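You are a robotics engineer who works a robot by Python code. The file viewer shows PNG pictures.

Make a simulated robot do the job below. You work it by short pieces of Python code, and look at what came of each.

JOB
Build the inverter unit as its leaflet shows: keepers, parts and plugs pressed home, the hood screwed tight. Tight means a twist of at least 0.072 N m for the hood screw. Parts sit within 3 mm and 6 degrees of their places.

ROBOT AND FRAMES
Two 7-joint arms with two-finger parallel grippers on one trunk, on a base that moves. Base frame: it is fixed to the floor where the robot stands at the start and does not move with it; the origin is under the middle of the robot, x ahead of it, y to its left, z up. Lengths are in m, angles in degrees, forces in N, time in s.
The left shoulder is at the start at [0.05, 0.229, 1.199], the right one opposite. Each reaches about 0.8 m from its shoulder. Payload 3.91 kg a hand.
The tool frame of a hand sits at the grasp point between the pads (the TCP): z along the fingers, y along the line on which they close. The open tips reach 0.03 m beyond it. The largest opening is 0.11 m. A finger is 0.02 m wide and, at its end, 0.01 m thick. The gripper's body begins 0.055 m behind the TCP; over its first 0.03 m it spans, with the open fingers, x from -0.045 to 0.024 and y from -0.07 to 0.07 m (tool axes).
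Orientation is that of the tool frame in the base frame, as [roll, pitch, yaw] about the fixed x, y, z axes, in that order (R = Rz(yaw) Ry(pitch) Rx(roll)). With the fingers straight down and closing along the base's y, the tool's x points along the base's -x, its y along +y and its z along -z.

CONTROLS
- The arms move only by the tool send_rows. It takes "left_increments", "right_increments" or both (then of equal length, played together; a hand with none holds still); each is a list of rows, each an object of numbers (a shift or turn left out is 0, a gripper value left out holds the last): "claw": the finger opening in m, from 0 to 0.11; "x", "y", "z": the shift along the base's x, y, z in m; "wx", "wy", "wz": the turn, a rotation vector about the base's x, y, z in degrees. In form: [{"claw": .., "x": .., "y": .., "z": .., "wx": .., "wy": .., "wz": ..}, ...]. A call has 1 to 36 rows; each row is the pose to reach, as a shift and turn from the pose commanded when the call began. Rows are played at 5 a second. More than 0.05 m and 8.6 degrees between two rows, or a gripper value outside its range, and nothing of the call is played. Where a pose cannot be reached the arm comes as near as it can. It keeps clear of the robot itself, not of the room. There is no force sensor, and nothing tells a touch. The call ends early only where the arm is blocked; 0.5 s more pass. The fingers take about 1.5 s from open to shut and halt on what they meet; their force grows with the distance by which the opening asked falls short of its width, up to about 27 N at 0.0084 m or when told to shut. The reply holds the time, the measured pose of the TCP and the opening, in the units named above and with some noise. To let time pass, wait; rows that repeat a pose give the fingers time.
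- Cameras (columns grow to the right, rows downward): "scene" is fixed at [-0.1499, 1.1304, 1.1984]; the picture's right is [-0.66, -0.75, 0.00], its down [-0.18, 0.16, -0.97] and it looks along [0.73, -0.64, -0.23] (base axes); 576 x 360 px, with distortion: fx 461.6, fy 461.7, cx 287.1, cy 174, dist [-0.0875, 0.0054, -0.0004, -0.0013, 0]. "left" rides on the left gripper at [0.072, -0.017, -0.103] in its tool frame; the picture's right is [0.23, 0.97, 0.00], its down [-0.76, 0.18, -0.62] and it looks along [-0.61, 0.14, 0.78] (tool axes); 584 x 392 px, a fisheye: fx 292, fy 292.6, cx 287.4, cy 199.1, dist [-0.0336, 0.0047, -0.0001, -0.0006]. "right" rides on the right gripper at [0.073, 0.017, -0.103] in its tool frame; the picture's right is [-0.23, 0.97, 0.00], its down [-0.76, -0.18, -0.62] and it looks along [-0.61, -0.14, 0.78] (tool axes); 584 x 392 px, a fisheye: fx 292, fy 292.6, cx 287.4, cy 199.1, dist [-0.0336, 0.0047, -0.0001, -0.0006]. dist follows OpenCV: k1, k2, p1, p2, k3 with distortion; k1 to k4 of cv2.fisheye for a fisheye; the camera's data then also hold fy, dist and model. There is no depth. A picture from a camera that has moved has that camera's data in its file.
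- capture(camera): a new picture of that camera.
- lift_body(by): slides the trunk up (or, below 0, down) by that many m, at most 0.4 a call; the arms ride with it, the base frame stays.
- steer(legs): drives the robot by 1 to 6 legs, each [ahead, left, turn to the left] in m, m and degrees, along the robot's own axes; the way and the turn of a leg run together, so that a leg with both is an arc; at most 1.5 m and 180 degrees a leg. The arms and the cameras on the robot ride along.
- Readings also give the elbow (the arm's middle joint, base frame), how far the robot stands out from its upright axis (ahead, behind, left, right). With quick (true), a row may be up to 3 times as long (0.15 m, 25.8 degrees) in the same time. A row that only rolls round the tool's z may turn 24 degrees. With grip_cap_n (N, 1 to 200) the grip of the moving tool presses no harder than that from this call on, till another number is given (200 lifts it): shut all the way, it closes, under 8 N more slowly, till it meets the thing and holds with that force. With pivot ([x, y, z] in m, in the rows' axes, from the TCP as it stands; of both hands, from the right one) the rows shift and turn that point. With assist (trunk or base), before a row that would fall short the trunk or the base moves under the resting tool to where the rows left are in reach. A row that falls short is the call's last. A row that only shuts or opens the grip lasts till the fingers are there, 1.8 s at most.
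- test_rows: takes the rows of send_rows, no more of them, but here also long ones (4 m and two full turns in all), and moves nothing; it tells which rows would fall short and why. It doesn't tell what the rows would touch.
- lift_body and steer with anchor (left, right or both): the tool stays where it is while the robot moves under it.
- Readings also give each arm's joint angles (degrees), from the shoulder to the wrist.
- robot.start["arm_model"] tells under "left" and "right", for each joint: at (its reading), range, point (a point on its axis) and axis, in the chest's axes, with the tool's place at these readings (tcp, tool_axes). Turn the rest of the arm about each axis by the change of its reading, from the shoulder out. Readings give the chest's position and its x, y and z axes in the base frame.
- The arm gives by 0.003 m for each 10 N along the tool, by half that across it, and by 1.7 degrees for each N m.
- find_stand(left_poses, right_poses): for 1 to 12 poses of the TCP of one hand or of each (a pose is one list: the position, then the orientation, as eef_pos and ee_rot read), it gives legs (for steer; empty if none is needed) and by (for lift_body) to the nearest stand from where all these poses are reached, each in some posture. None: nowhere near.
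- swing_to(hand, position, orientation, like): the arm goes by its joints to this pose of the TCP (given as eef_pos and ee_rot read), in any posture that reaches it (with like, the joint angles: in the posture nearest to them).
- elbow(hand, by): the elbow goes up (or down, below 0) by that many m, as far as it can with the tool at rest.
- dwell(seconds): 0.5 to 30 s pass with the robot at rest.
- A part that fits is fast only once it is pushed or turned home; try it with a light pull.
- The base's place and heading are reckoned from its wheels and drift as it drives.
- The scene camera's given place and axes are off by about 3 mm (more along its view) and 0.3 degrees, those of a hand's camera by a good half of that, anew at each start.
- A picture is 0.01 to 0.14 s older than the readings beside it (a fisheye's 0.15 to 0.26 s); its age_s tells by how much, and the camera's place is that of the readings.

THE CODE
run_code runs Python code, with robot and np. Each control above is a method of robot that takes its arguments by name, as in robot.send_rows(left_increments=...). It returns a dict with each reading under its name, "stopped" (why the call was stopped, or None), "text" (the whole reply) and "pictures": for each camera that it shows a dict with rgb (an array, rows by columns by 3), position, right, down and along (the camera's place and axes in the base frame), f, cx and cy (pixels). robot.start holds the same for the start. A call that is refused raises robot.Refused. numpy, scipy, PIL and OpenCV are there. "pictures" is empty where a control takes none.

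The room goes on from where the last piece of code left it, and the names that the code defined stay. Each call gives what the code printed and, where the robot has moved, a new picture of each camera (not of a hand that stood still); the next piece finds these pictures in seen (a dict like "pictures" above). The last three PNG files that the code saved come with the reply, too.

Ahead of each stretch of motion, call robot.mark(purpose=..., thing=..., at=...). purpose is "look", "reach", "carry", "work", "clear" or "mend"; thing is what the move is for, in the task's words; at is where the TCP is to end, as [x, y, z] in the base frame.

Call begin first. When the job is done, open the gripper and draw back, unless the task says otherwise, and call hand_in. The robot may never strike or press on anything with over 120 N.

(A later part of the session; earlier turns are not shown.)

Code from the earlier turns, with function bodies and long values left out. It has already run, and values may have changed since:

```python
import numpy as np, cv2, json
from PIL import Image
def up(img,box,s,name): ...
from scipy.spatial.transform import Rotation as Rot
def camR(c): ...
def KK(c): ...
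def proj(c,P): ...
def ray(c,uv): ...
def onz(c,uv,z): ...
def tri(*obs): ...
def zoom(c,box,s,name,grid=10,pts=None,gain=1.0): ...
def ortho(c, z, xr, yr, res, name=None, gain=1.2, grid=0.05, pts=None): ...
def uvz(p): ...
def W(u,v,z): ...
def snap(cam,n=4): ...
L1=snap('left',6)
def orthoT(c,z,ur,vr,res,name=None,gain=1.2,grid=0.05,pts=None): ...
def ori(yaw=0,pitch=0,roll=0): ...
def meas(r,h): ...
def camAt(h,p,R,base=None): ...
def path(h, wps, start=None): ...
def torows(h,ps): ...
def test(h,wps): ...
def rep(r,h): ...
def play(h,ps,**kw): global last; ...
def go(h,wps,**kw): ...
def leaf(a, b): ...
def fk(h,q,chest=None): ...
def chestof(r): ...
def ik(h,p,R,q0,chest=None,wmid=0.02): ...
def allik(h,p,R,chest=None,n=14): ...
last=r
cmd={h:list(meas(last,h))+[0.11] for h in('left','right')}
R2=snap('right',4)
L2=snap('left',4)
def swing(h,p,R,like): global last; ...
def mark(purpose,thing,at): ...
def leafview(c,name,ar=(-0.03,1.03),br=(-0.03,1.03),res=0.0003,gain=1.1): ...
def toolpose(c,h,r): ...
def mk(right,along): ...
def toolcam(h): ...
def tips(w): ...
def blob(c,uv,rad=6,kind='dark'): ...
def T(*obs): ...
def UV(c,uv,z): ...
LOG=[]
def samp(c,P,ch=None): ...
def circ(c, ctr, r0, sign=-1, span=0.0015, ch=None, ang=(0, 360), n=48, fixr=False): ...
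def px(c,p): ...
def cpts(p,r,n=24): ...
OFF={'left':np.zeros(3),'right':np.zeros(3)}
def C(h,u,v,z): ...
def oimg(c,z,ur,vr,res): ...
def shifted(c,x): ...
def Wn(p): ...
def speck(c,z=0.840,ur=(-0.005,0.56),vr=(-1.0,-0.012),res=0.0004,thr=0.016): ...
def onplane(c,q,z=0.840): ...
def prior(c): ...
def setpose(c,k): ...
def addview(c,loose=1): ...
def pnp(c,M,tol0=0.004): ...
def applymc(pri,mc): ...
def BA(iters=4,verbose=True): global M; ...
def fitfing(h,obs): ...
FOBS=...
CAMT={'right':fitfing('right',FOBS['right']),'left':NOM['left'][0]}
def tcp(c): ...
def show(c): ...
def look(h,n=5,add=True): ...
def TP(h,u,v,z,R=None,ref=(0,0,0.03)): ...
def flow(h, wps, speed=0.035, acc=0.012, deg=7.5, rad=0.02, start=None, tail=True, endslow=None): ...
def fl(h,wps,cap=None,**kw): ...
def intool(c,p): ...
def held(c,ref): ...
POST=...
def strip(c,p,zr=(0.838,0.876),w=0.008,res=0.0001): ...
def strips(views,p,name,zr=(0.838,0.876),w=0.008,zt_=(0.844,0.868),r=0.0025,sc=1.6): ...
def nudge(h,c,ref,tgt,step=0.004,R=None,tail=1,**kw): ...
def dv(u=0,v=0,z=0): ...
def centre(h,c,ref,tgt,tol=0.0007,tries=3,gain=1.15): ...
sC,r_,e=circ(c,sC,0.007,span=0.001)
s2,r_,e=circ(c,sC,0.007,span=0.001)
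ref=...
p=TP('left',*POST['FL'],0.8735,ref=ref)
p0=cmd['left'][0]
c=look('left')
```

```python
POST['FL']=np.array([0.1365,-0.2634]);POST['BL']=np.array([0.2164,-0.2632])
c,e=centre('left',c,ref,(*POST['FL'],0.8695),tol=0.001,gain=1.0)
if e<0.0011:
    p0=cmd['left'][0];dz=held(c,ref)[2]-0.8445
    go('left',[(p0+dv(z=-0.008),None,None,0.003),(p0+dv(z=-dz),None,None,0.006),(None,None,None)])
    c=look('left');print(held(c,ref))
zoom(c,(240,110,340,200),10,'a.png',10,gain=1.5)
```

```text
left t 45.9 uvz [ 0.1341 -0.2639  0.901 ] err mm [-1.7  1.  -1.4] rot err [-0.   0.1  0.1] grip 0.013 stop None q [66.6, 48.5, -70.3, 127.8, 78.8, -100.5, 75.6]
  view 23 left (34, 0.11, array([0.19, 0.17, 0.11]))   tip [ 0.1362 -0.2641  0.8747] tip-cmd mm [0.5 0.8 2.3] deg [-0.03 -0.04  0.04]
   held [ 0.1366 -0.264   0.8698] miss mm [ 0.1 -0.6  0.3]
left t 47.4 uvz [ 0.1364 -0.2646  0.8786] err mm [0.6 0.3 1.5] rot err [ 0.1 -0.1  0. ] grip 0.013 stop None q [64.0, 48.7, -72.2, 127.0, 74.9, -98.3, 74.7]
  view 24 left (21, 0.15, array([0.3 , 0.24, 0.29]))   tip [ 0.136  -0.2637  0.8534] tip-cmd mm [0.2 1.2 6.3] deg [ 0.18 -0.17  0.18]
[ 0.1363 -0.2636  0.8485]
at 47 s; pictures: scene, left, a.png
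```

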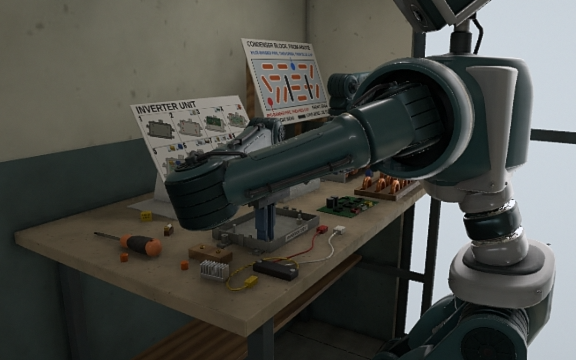

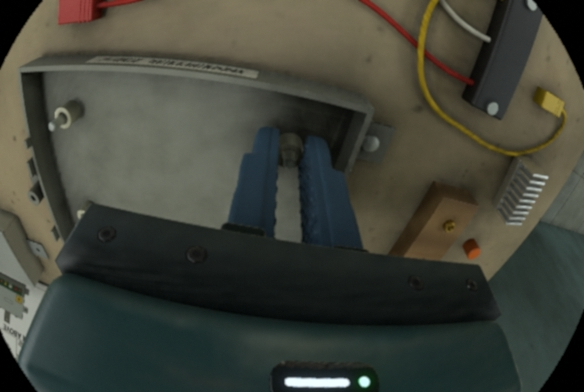

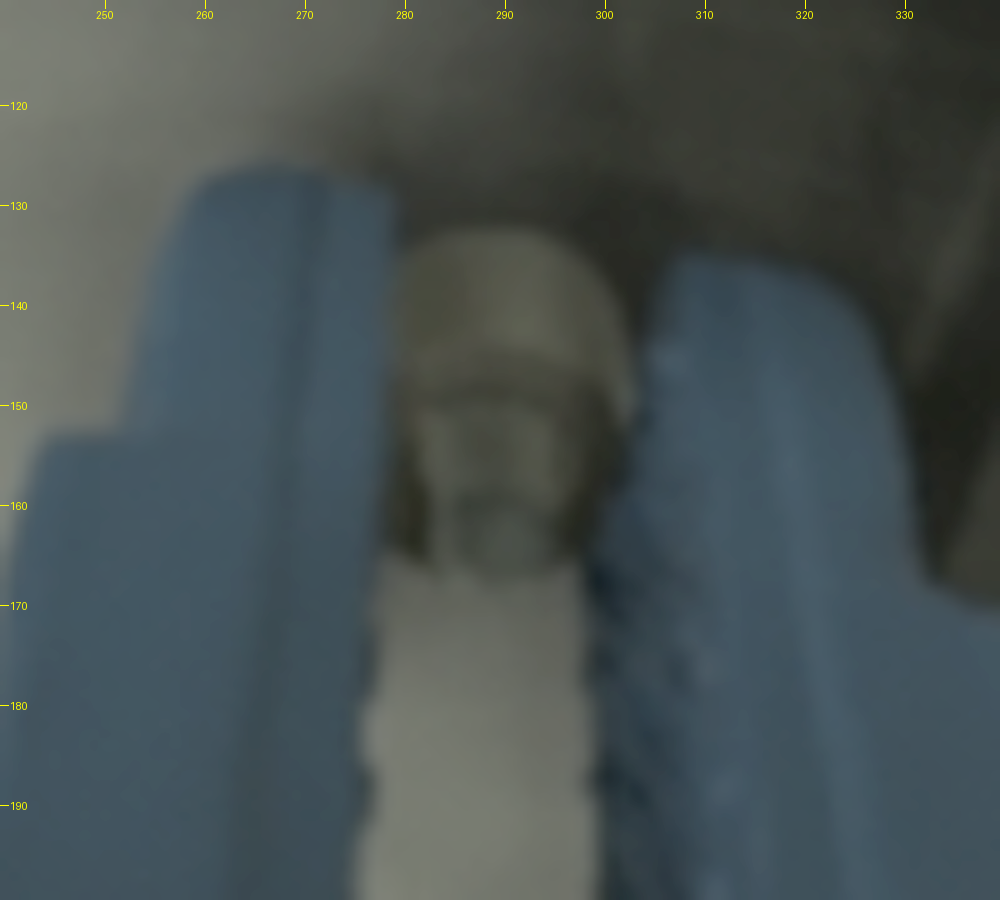

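```python
sD,e=T((R2,blob(R2,(543.6,171.8),2)),(LOG[4],blob(LOG[4],(539,231),2)),(LOG[18],blob(LOG[18],(544,215.5),2)));print(sD,e)
sD=circ(LOG[4],UV(LOG[4],(539,231),0.8515),0.007)[0];print(sD)
OFF['left']=dv(0,0.001,0.001)
p=TP('left',sD[0],sD[1],0.872);p0=cmd['left'][0]
test('left',[(p0+dv(z=0.06),None,None),(p+dv(z=0.03),None,None),(p-dv(z=0.028),None,None)])
mark('reach','spacer',p-dv(z=0.028))
go('left',[(None,None,0.024)])
fl('left',[(p0+dv(z=0.06),None,None),(p+dv(z=0.03),None,0.03),(p,None,None)],rad=0.025)
c=look('left');s2,r_,e=circ(c,sD,0.007);print(s2,r_,e)
zoom(c,(220,80,380,200),7,'a.png',10,gain=1.4,pts=proj(c,cpts(s2,0.007)))
```

```text
[ 0.3421 -0.2618  0.8499] [ 0.2  0.1 -0.2  0.1  0.2 -0.2]
[ 0.34046065 -0.26371952  0.8515    ]
every row is in reach
left t 48.1 uvz [ 0.1349 -0.2642  0.8772] err mm [-0.9  0.7  0.1] rot err [ 0.1 -0.1  0. ] grip 0.0237 stop None q [63.9, 48.7, -72.2, 127.2, 74.9, -98.2, 74.9]
left t 51.0 uvz [ 0.3396 -0.265   0.8993] err mm [-0.9 -0.3 -1.7] rot err [-0.2 -0.1 -0.1] grip 0.0297 stop None q [76.5, 29.1, -73.5, 76.0, 76.2, -96.3, 44.5]
  view 25 left (50, 0.17, array([0.22, 0.15, 0.1 ]))   tip [ 0.3389 -0.265   0.8722] tip-cmd mm [-1.5 -0.3  1.2] deg [-0.24 -0.07  0.02]
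[ 0.34008988 -0.26438882  0.8515    ] 0.0071007316447900485 0.2954268411242431
at 51 s; pictures: scene, left, a.png
```

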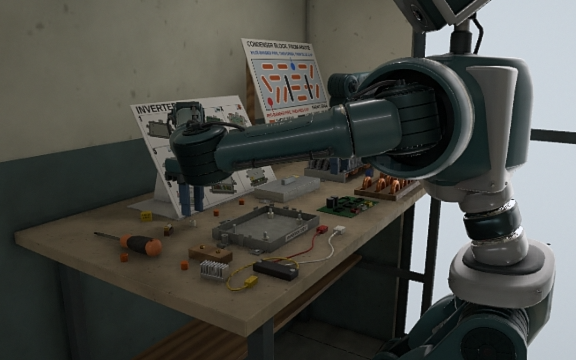

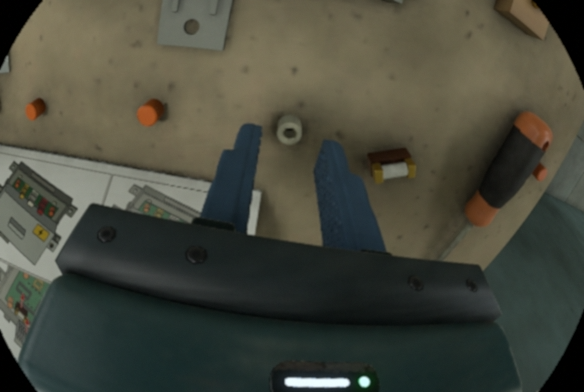

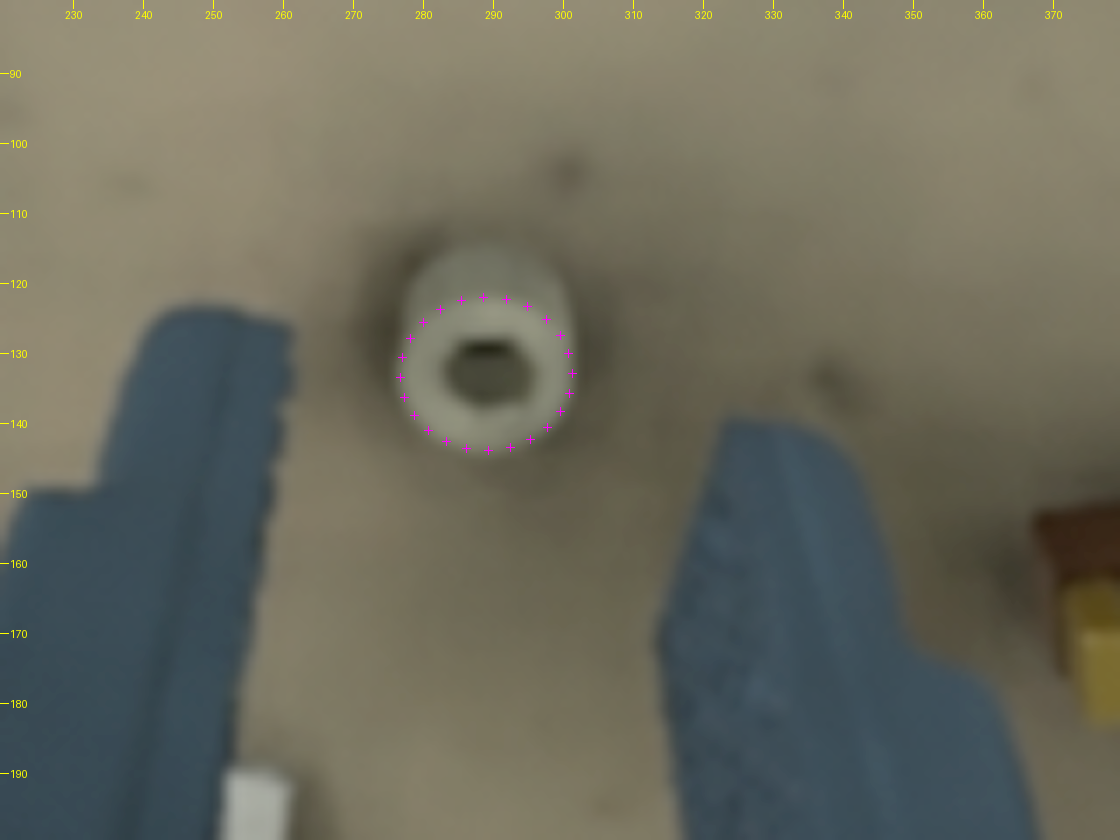

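```python
OFF['left']=c['off']-dv(z=0.0005);sD=s2
p=TP('left',sD[0],sD[1],0.8445);mark('reach','spacer',p)
fl('left',[(p,None,None)],acc=0.008,tail=False)
go('left',[(None,None,0.0)]);c2=look('left');ref=intool(c2,(sD[0],sD[1],0.840));print(ref)
zoom(c2,(250,120,330,200),10,'b.png',10,gain=1.5,pts=proj(c2,cpts(sD,0.007)))
assert 0.011<last['left_grip_width']<0.015
ref[1]=0.0001
OFF['left']=dv(0,0.0008,0.0015)
p=TP('left',*POST['BL'],0.872,ref=ref);mark('carry','spacer',p-dv(z=0.028));p0=cmd['left'][0]
fl('left',[(p0+dv(z=0.052),None,None),(p+dv(z=0.02),None,None),(p,None,None)],rad=0.02)
c=look('left');BA(2,False);show(c);print(held(c,ref))
zoom(c,(240,100,340,190),10,'a.png',10,gain=1.5,pts=proj(c,[W(*POST['BL'],z) for z in(0.844,0.867)]+[W(*held(c,ref)),W(*held(c,ref))+dv(z=0.0115)]))
strips([LOG[i] for i in(7,10,13,-1)],POST['BL'],'c.png',r=0.0029)
```

```text
left t 52.2 uvz [ 0.3401 -0.2623  0.8712] err mm [-1.5  1.8 -2.6] rot err [-0.2 -0.1 -0.1] grip 0.0297 stop None q [75.0, 29.3, -76.0, 75.0, 75.8, -92.6, 43.9]
left t 53.0 uvz [ 0.3403 -0.2623  0.8712] err mm [-1.3  1.8 -2.6] rot err [-0.2 -0.1 -0.1] grip 0.0123 stop None q [75.0, 29.3, -76.0, 75.0, 75.8, -92.6, 43.9]
  view 26 left (40, 0.16, array([0.2 , 0.16, 0.1 ]))   tip [ 0.3395 -0.2626  0.8431] tip-cmd mm [-2.1  1.5 -0.8] deg [-0.14 -0.09  0.09]
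[-0.00057664 -0.00177944  0.03305909]
left t 55.3 uvz [ 0.2139 -0.2628  0.9033] err mm [-1.9  1.3 -0.3] rot err [-0.2 -0.1 -0.1] grip 0.0123 stop None q [72.7, 43.6, -73.5, 110.6, 79.8, -98.1, 64.5]
  view 27 left (35, 0.12, array([0.25, 0.2 , 0.15]))   tip [ 0.2129 -0.2635  0.8751] tip-cmd mm [-2.9  0.6  1.6] deg [-0.2  -0.09  0.08]
   tip [ 0.2128 -0.2634  0.8749] tip-cmd mm [-3.   0.7  1.3] deg [-0.23 -0.07  0.07]
[ 0.2134 -0.2633  0.8718]
at 55 s; pictures: scene, left, b.png, a.png, c.png
```

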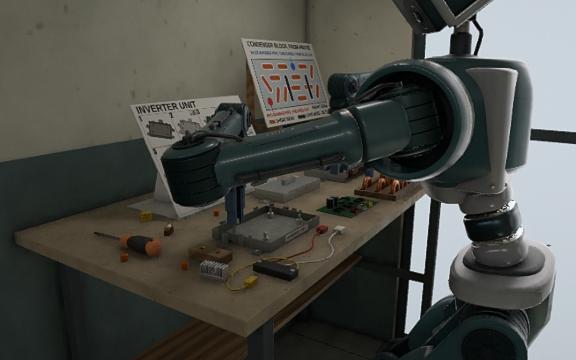

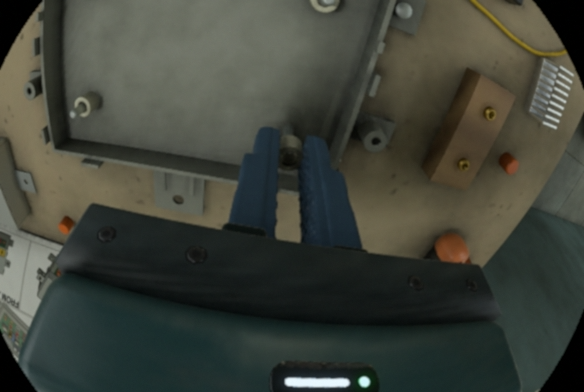

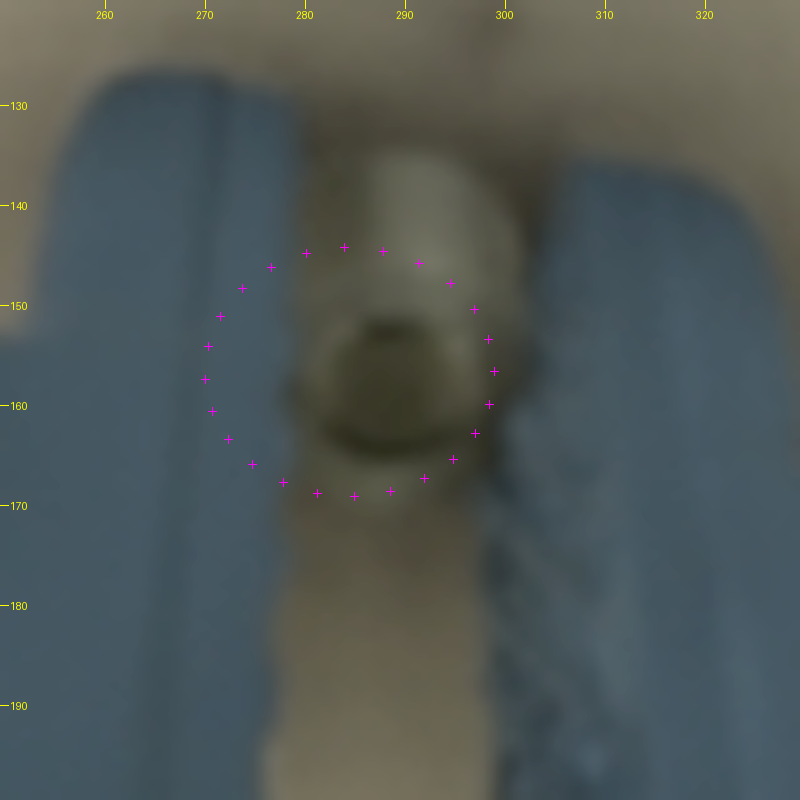

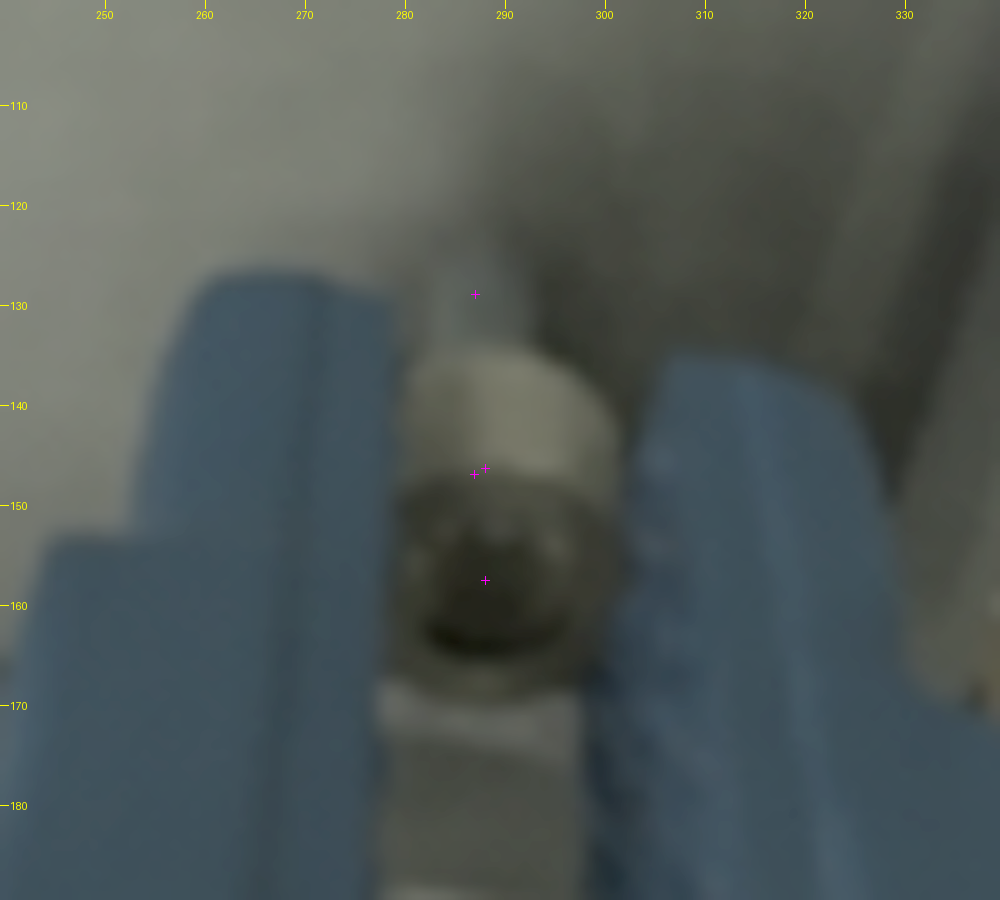

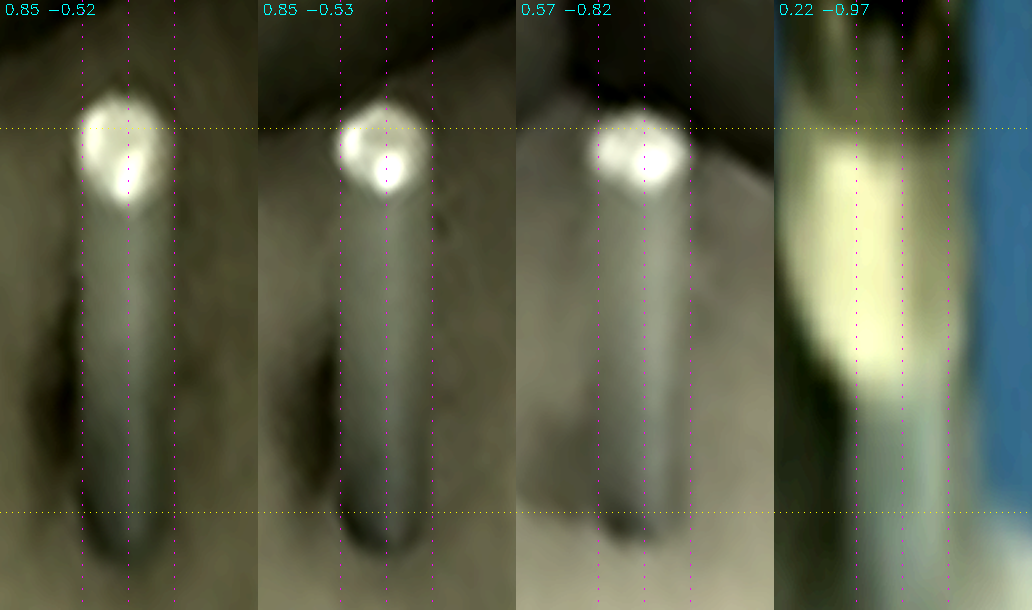

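```python
POST['BL']=np.array([0.2162,-0.2629])
c,e=centre('left',c,ref,(*POST['BL'],0.8688),tol=0.0011,gain=1.1)
if e<0.0012:
    p0=cmd['left'][0];dz=held(c,ref)[2]-0.8455
    go('left',[(p0+dv(z=-0.008),None,None,0.003),(p0+dv(z=-dz),None,None,0.006),(None,None,None)])
    c=look('left');print(held(c,ref))
zoom(c,(240,110,340,200),8,'a.png',10,gain=1.5)
```

```text
left t 56.0 uvz [ 0.2171 -0.2633  0.8999] err mm [-1.8  0.4 -0.7] rot err [-0.2 -0.1  0. ] grip 0.0123 stop None q [72.4, 43.3, -73.7, 109.7, 79.3, -97.7, 63.9]
  view 28 left (37, 0.13, array([0.26, 0.19, 0.15]))   tip [ 0.2154 -0.2626  0.8716] tip-cmd mm [-3.5  1.   1. ] deg [-0.2  -0.11  0.07]
   held [ 0.2159 -0.2625  0.8685] miss mm [-0.3  0.4 -0.3]
left t 57.5 uvz [ 0.2175 -0.2635  0.8757] err mm [-1.4  0.2 -1.9] rot err [-0.4  0.1  0. ] grip 0.0123 stop None q [70.1, 43.4, -74.9, 109.0, 77.0, -95.4, 63.1]
  view 29 left (23, 0.1, array([0.33, 0.26, 0.2 ]))   tip [ 0.216  -0.2627  0.8516] tip-cmd mm [-2.9  1.   4.1] deg [-0.24 -0.07  0.01]
[ 0.2166 -0.2626  0.8486]
at 58 s; pictures: scene, left, a.png
```

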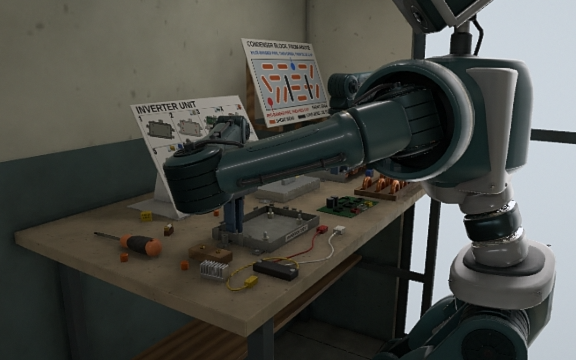

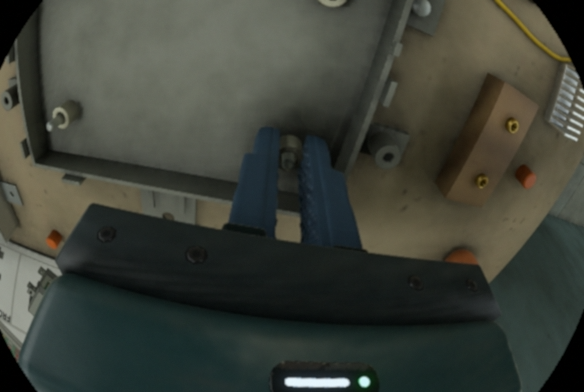

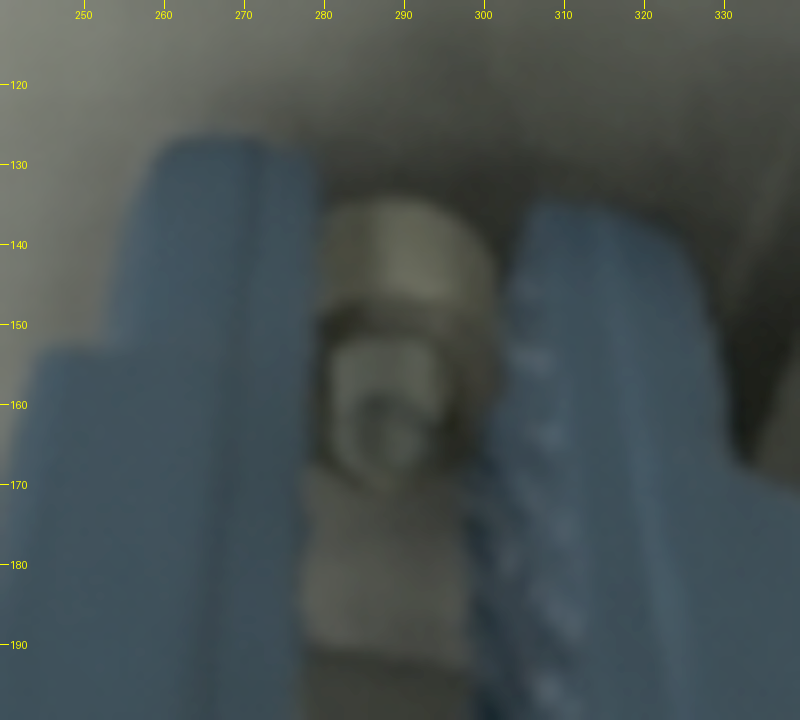

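```python
k1=UV(LOG[27],(511,163),0.853);print(k1)
p0=cmd['left'][0];p=TP('left',k1[0],k1[1],0.905);mark('clear','spacer',p)
go('left',[(None,None,0.024)])
fl('left',[(p0+dv(z=0.065),None,None),(p,None,0.03)],rad=0.025)
cK=look('left');BA(2,False)
def mosaic(items,name,cols=2):
    ims=[np.array(i) for i in items];h=max(i.shape[0] for i in ims);w=max(i.shape[1] for i in ims)
    out=np.zeros((h*int(np.ceil(len(ims)/cols)),w*cols,3),np.uint8)
    for k,i in enumerate(ims): out[k//cols*h:k//cols*h+i.shape[0],k%cols*w:k%cols*w+i.shape[1]]=i
    Image.fromarray(out).save(name)
mosaic([orthoT(LOG[i],0.847,(0.05,0.16),(-0.68,-0.51),0.00022,grid=0.01,gain=1.6) for i in(18,4,13,7)],'a.png')
```

```text
[ 0.1874 -0.0928  0.853 ]
left t 58.1 uvz [ 0.2172 -0.2619  0.877 ] err mm [-1.7  1.8 -0.6] rot err [-0.4  0.1  0. ] grip 0.0242 stop None q [70.1, 43.4, -74.9, 108.8, 77.0, -95.4, 62.9]
left t 60.6 uvz [ 0.188  -0.0938  0.9331] err mm [ 0.6 -0.2 -0.4] rot err [-0.4 -0.3 -0. ] grip 0.03 stop None q [70.2, 72.0, -66.6, 113.9, 86.6, -96.2, 40.5]
  view 30 left (36, 0.1, array([0.37, 0.28, 0.27]))   tip [ 0.1874 -0.0935  0.9039] tip-cmd mm [-0.   0.1  0.4] deg [-0.43 -0.03  0.01]
at 61 s; pictures: scene, left, a.png
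```

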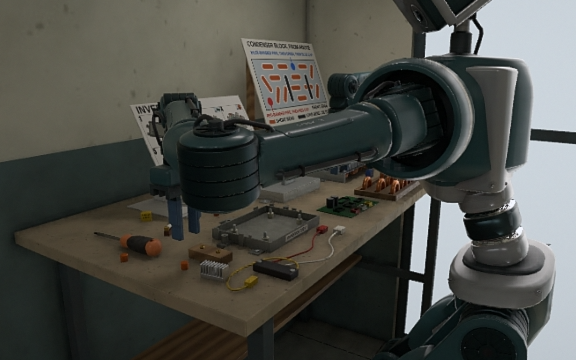

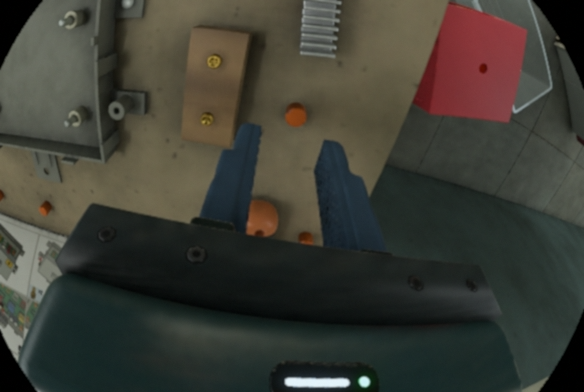

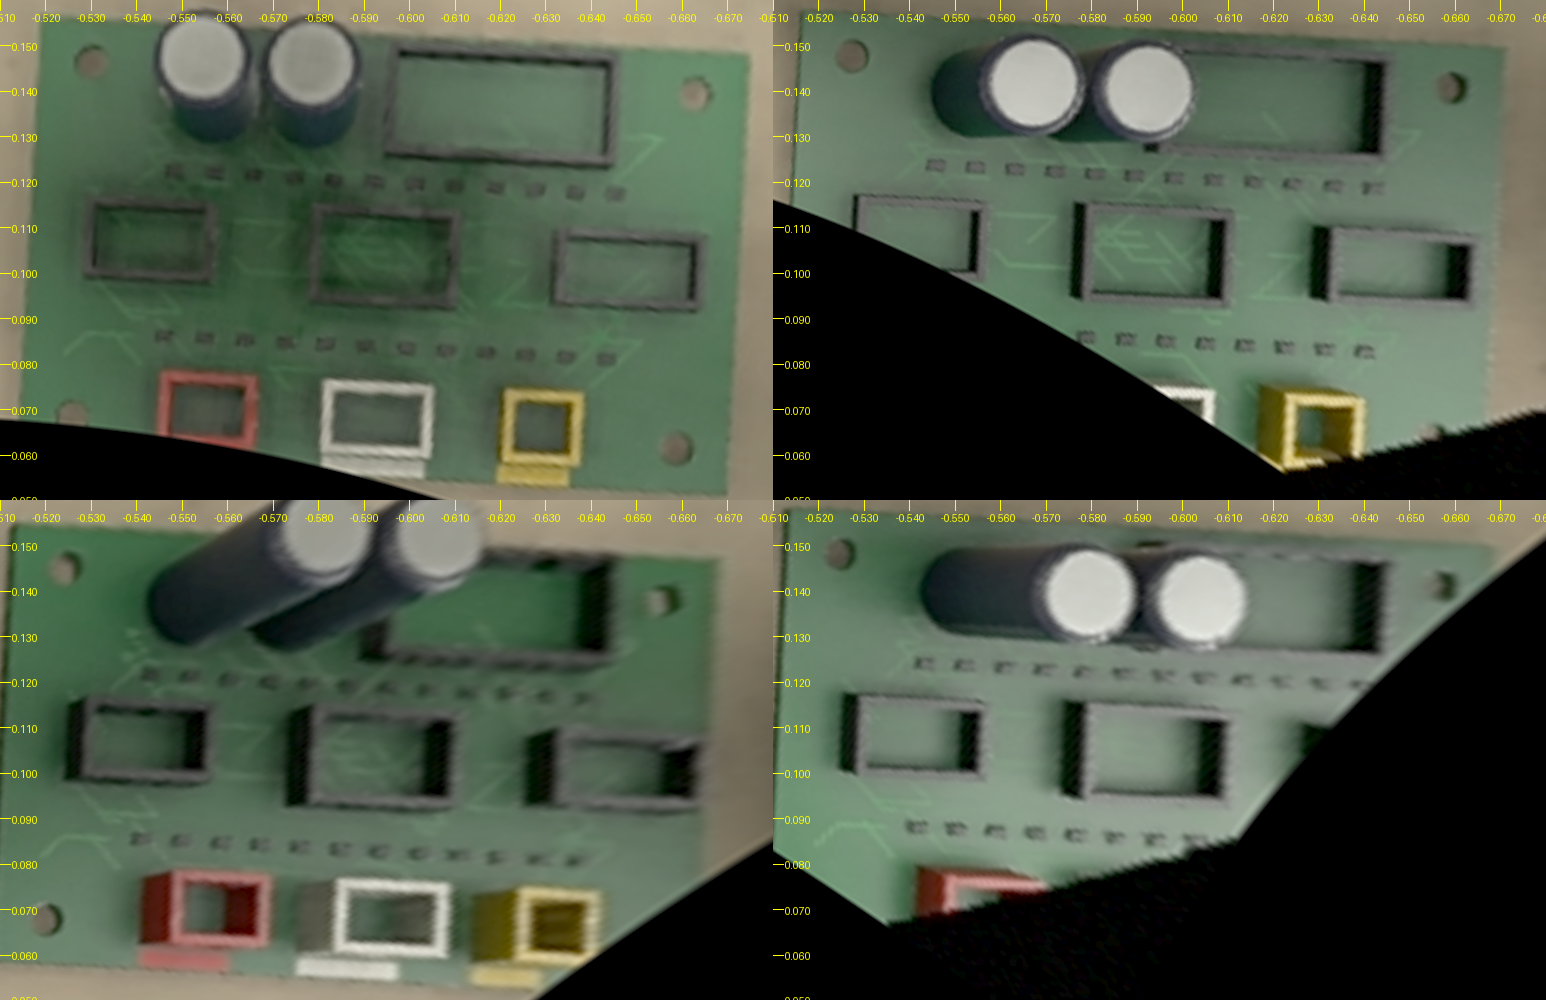

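```python
HB=np.array([[0.04,0.068],[0.04,-0.068],[-0.04,-0.068],[-0.04,0.068]])
def rot2(a): a=np.radians(a);return np.array([[np.cos(a),-np.sin(a)],[np.sin(a),np.cos(a)]])
def fitrig(model,obs):
    m0=model.mean(0);o0=obs.mean(0);H=(model-m0).T@(obs-o0);a=np.degrees(np.arctan2(H[0,1]-H[1,0],H[0,0]+H[1,1]));t=o0-rot2(a)@m0
    return t,a,((model@rot2(a).T+t-obs)*1000).round(2)
c=LOG[18];hs=[circ(c,(*p,0.842),0.0037,sign=-1,span=0.001,ch=(1,-1,0.3)) for p in[(0.149,-0.5292),(0.1418,-0.6652),(0.0618,-0.661)]];print(hs)
bt,ba,e=fitrig(HB[:3],np.array([h[0][:2] for h in hs]));print(bt,ba,e)
tt,ta,e=fitrig(HB,np.array([POST[k] for k in('BL','BR','FR','FL')]));print(tt,ta,e)
OFF['right']=dv(0.0005,0,0.0017)
Rb=ori(yaw=ba);p=TP('right',bt[0]-0.0005,bt[1],0.8475,Rb);mark('reach','board',p-dv(z=0.004))
fl('right',[(p+dv(z=0.03),Rb,0.045),(p,None,None)],acc=0.01)
c=look('right')
orthoT(c,0.8465,(0.05,0.16),(-0.68,-0.51),0.00015,'a.png',grid=0.01,gain=1.6)
```

```text
[(array([ 0.1480899 , -0.52918946,  0.842     ]), np.float64(0.003173735155977071), 0.09624488499884111), (array([ 0.14089001, -0.66435629,  0.842     ]), np.float64(0.003146921699112568), 0.1309517061212463), (array([ 0.06144392, -0.66015419,  0.842     ]), np.float64(0.003195928084853759), 0.16819979173106753)]
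[ 0.10469272 -0.59455952] -3.0332862388425923 [[ 0.15  0.42]
 [ 0.15 -0.22]
 [-0.29 -0.19]]
[ 0.17695  -0.331375] 0.43922258953677473 [[ 0.23 -0.17]
 [-0.03  0.43]
 [-0.13  0.02]
 [-0.07 -0.28]]
right t 62.4 uvz [ 0.1033 -0.5942  0.8773] err mm [-0.4  0.4  1.5] rot err [-0.  -0.3  0.2] grip 0.0453 stop None q [92.8, 49.7, -105.2, 133.4, -98.0, 79.3, -93.0]
  view 31 right (36, 0.13, array([0.13, 0.14, 0.11]))   tip [ 0.1033 -0.5944  0.8479] tip-cmd mm [-0.4  0.1  2.1] deg [-0.1  -0.17  0.23]
at 62 s; pictures: scene, right, a.png
```

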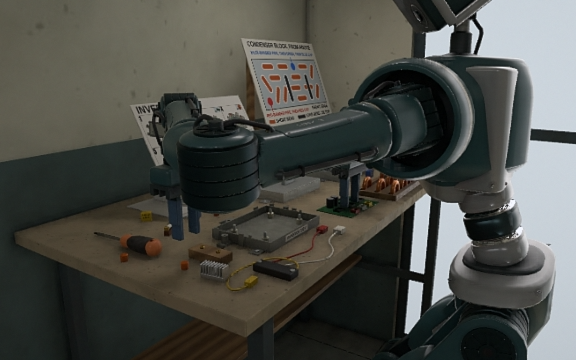

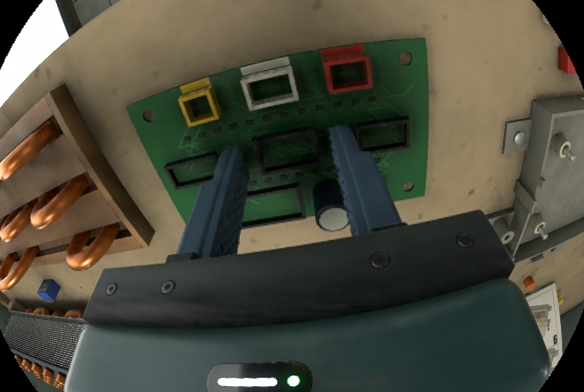

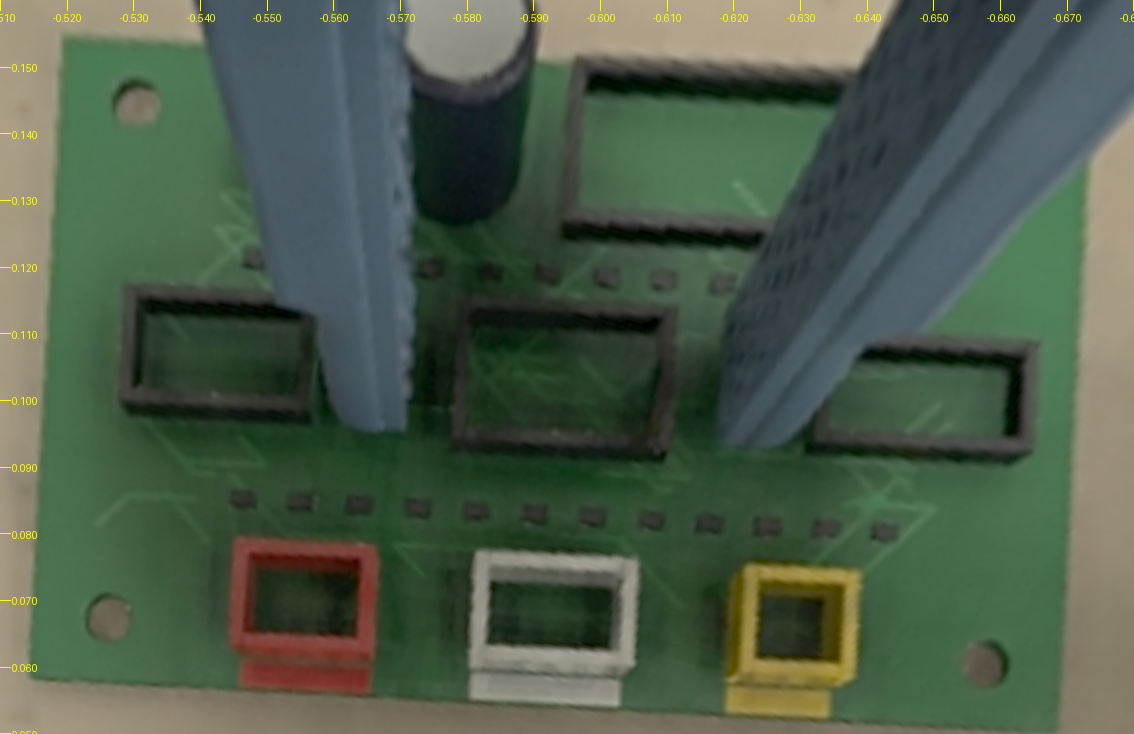

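```python
p=cmd['right'][0]+dv(0.001,0,-0.0042)
go('right',[(p,None,None),(None,None,0.0)])
c2=look('right');BA(2,False);show(c2)
def holes(c,t,a,z,idx=range(4)):
    out=[]
    for i in idx:
        p=t+rot2(a)@HB[i];h=circ(c,(*p,z),0.0032,sign=-1,span=0.0012,ch=(1,-1,0.3));out.append(h)
    return out
for i in(0,2,3):
    obs=[]
    for k in(18,31,13)+((4,) if i==0 else ()):
        if k==18 and i==3: continue
        h=holes(LOG[k],bt,ba,0.842,[i])[0];obs.append((LOG[k],px(LOG[k],h[0])))
    print(i,T(*obs))
hs=holes(c2,bt,ba,0.842);print(hs)
orthoT(c2,0.842,(0.05,0.16),(-0.68,-0.51),0.00015,'a.png',grid=0.01,gain=1.6,pts=[h[0] for h in hs])
```

```text
right t 63.3 uvz [ 0.1041 -0.5937  0.8732] err mm [-0.6  0.9  1.6] rot err [ 0.1 -0.4  0.2] grip 0.0322 stop None q [92.2, 49.6, -105.5, 133.1, -98.8, 79.0, -93.0]
  view 32 right (37, 0.1, array([0.11, 0.13, 0.1 ]))   tip [ 0.1039 -0.5944  0.8435] tip-cmd mm [-0.8  0.1  1.9] deg [-0.08 -0.24  0.04]
   tip [ 0.1041 -0.5944  0.8435] tip-cmd mm [-0.6  0.2  1.9] deg [-0.09 -0.26  0.06]
0 (array([ 0.1485, -0.5289,  0.8412]), array([ 0.1,  0. , -0.1, -0.1, -0.1,  0. ,  0.1,  0. ]))
2 (array([ 0.0616, -0.6596,  0.8429]), array([ 0.2,  0.1,  0.2,  1. , -1.1, -1.8]))
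3 (array([ 0.0687, -0.5245,  0.841 ]), array([ 0. ,  0.2, -0.1, -0.2]))
[(array([ 0.14738604, -0.52895861,  0.842     ]), np.float64(0.0030489484568254196), 0.13584355277661495), (array([ 0.13960592, -0.66441737,  0.842     ]), np.float64(0.002592171411831801), 0.2680066372429732), (array([ 0.06067947, -0.65971567,  0.842     ]), np.float64(0.003173732835190248), 0.22753709880135337), (array([ 0.06795013, -0.5244834 ,  0.842     ]), np.float64(0.0032761060604603338), 0.11879551652956892)]
at 63 s; pictures: scene, right, a.png
```

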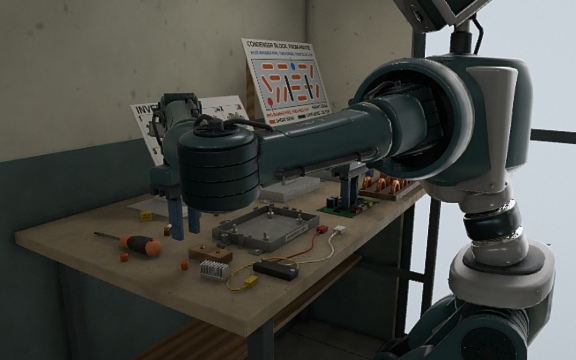

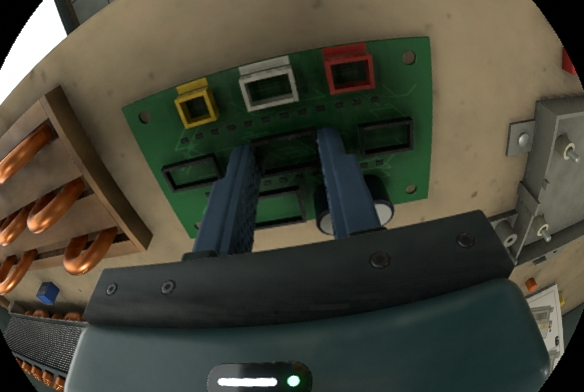

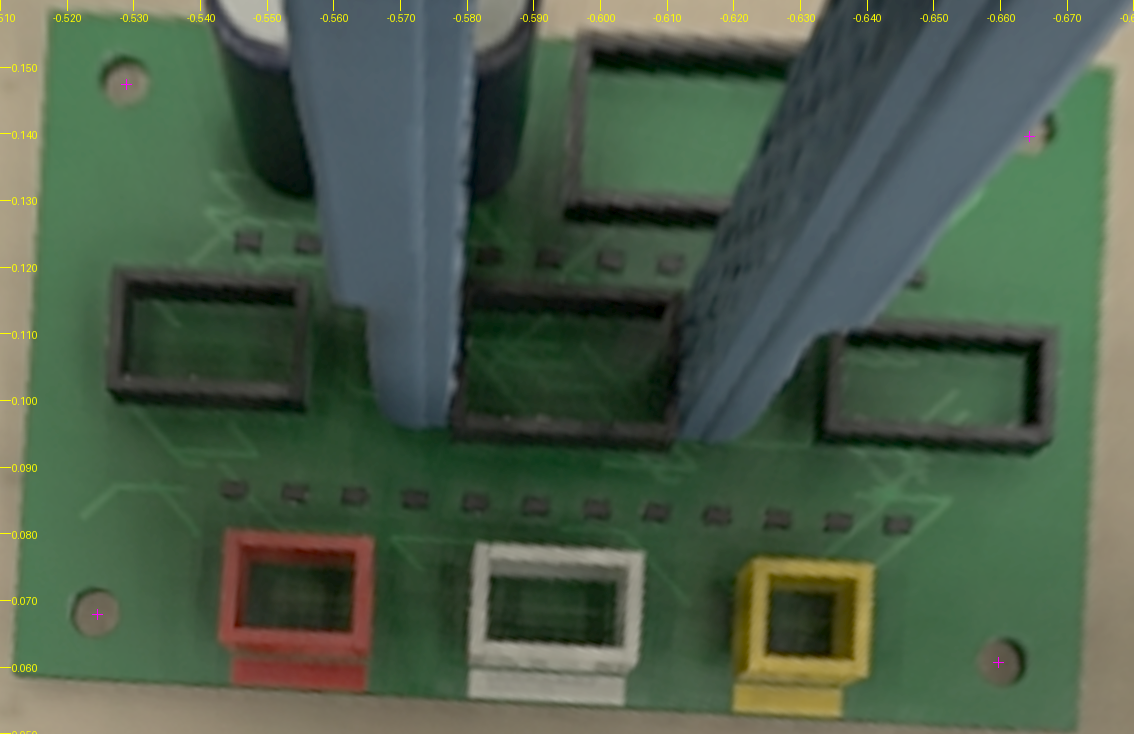

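```python
bt,ba,e=fitrig(HB[[0,2,3]],np.array([(0.1480,-0.5287),(0.0607,-0.6601),(0.0682,-0.5243)]));print(bt,ba,e)
ref=intool(c2,(*bt,0.840));HT=np.array([intool(c2,(*(bt+rot2(ba)@h),0.8418)) for h in HB]);print(ref)
Pq,Rq=tcp(c2);Rgoal=Rot.from_euler('z',ta-ba,degrees=True)*Rq
Rc=Rot.from_euler('z',ta-ba,degrees=True)*cmd['right'][1]
OFF['right']=dv(0.0003,0.0008,0.002)
p=TP('right',*tt,0.8745,Rc,ref=ref);mark('carry','board',p-dv(z=0.019));p0=cmd['right'][0]
fl('right',[(p0+dv(z=0.052),None,None),(p+dv(z=0.018),Rc,None),(p,None,None)],rad=0.018,speed=0.03,acc=0.008)
c=look('right');print(held(c,ref),[held(c,h) for h in HT])
zoom(c,(100,20,460,250),4,'a.png',20,gain=1.4,pts=proj(c,[W(*held(c,h)) for h in HT]+[W(*POST[k],0.867) for k in POST]))
```

```text
[ 0.10436894 -0.59439776] -3.1468365865647403 [[ 0.04  0.  ]
 [-0.    0.  ]
 [-0.04 -0.  ]]
[-2.86486736e-04 -1.52134517e-05  3.35018565e-02]
right t 67.1 uvz [ 0.1772 -0.3322  0.9055] err mm [ 0.8  0.  -0.5] rot err [0.2 0.1 0. ] grip 0.0322 stop None q [93.3, -2.1, -97.9, 86.7, -86.3, 82.0, -92.5]
  view 33 right (81, 0.11, array([0.14, 0.13, 0.09]))   tip [ 0.1754 -0.3323  0.8779] tip-cmd mm [-0.9 -0.2  1.9] deg [ 0.15 -0.04  0.12]
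[ 0.1757 -0.3323  0.8744] [array([ 0.2151, -0.264 ,  0.8763]), array([ 0.2163, -0.4   ,  0.8758]), array([ 0.1363, -0.4007,  0.8761]), array([ 0.1351, -0.2647,  0.8766])]
at 67 s; pictures: scene, right, a.png
```

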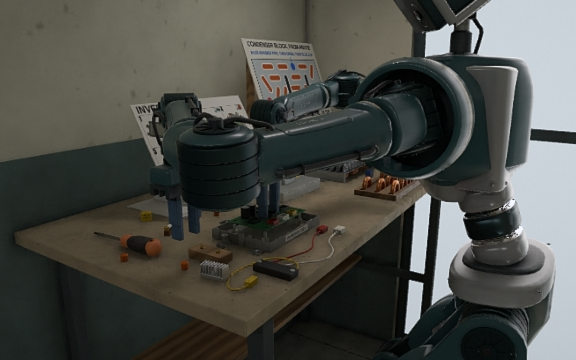

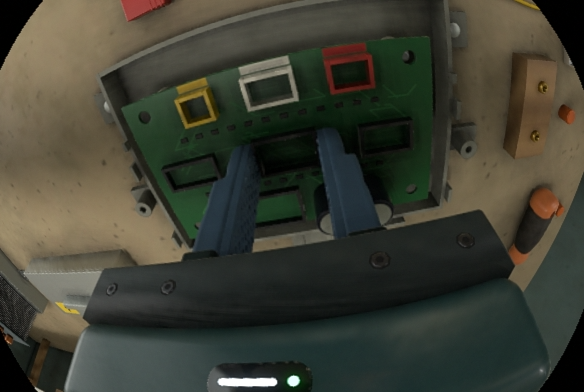

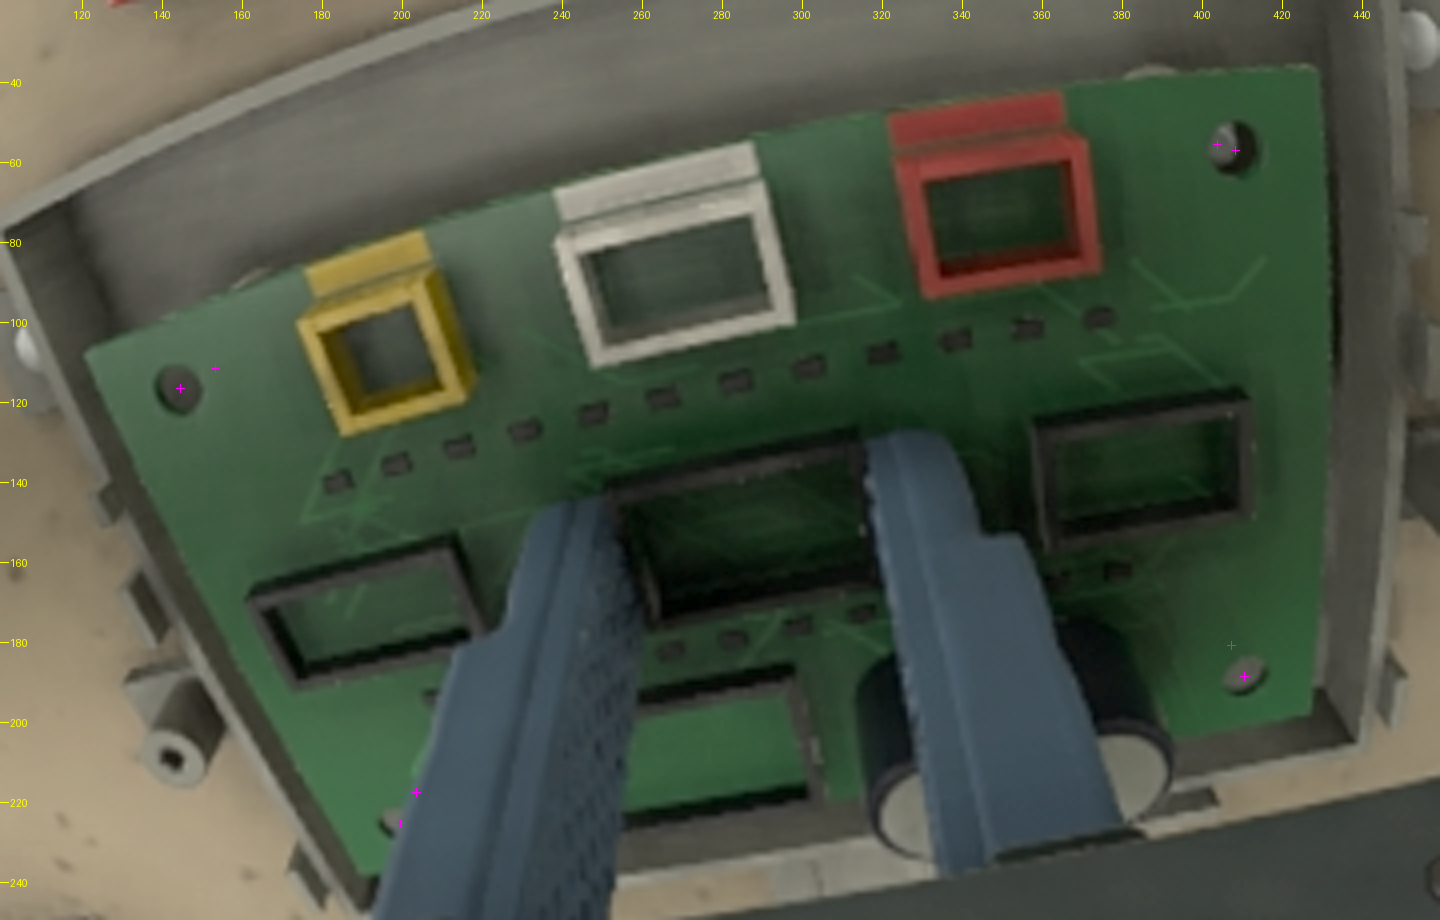

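```python
c,e=centre('right',c,ref,(*tt,0.869),tol=0.0007,gain=1.15,tries=2)
print([((held(c,h)[:2]-POST[k])*1000).round(1) for h,k in zip(HT,('BL','BR','FR','FL'))])
zoom(c,(100,20,460,250),4,'a.png',20,gain=1.4,pts=proj(c,[W(*POST[k],0.867) for k in POST]))
```

```text
right t 67.7 uvz [ 0.1779 -0.3314  0.9008] err mm [ 0.1 -0.3  0.2] rot err [0.2 0.1 0. ] grip 0.0322 stop None q [92.6, -2.5, -98.4, 85.9, -86.7, 81.6, -92.7]
  view 34 right (78, 0.09, array([0.14, 0.14, 0.09]))   tip [ 0.1762 -0.332   0.8732] tip-cmd mm [-1.6 -0.9  2.6] deg [0.11 0.02 0.09]
   held [ 0.1765 -0.332   0.8697] miss mm [-0.5 -0.6  0.7]
right t 68.2 uvz [ 0.1777 -0.3284  0.9006] err mm [-0.6  2.   0.7] rot err [-0.   0.1  0. ] grip 0.0322 stop None q [92.6, -2.6, -98.5, 85.6, -86.8, 81.6, -92.8]
  view 35 right (66, 0.09, array([0.14, 0.14, 0.09]))   tip [ 0.1766 -0.3304  0.871 ] tip-cmd mm [-1.7 -0.1  1.1] deg [0.12 0.02 0.12]
   held [ 0.1769 -0.3304  0.8675] miss mm [-0.   1.  -1.5]
[array([0.1, 0.8]), array([0. , 1.4]), array([-0.1,  0.9]), array([-0.2,  0.6])]
at 68 s; pictures: scene, right, a.png
```

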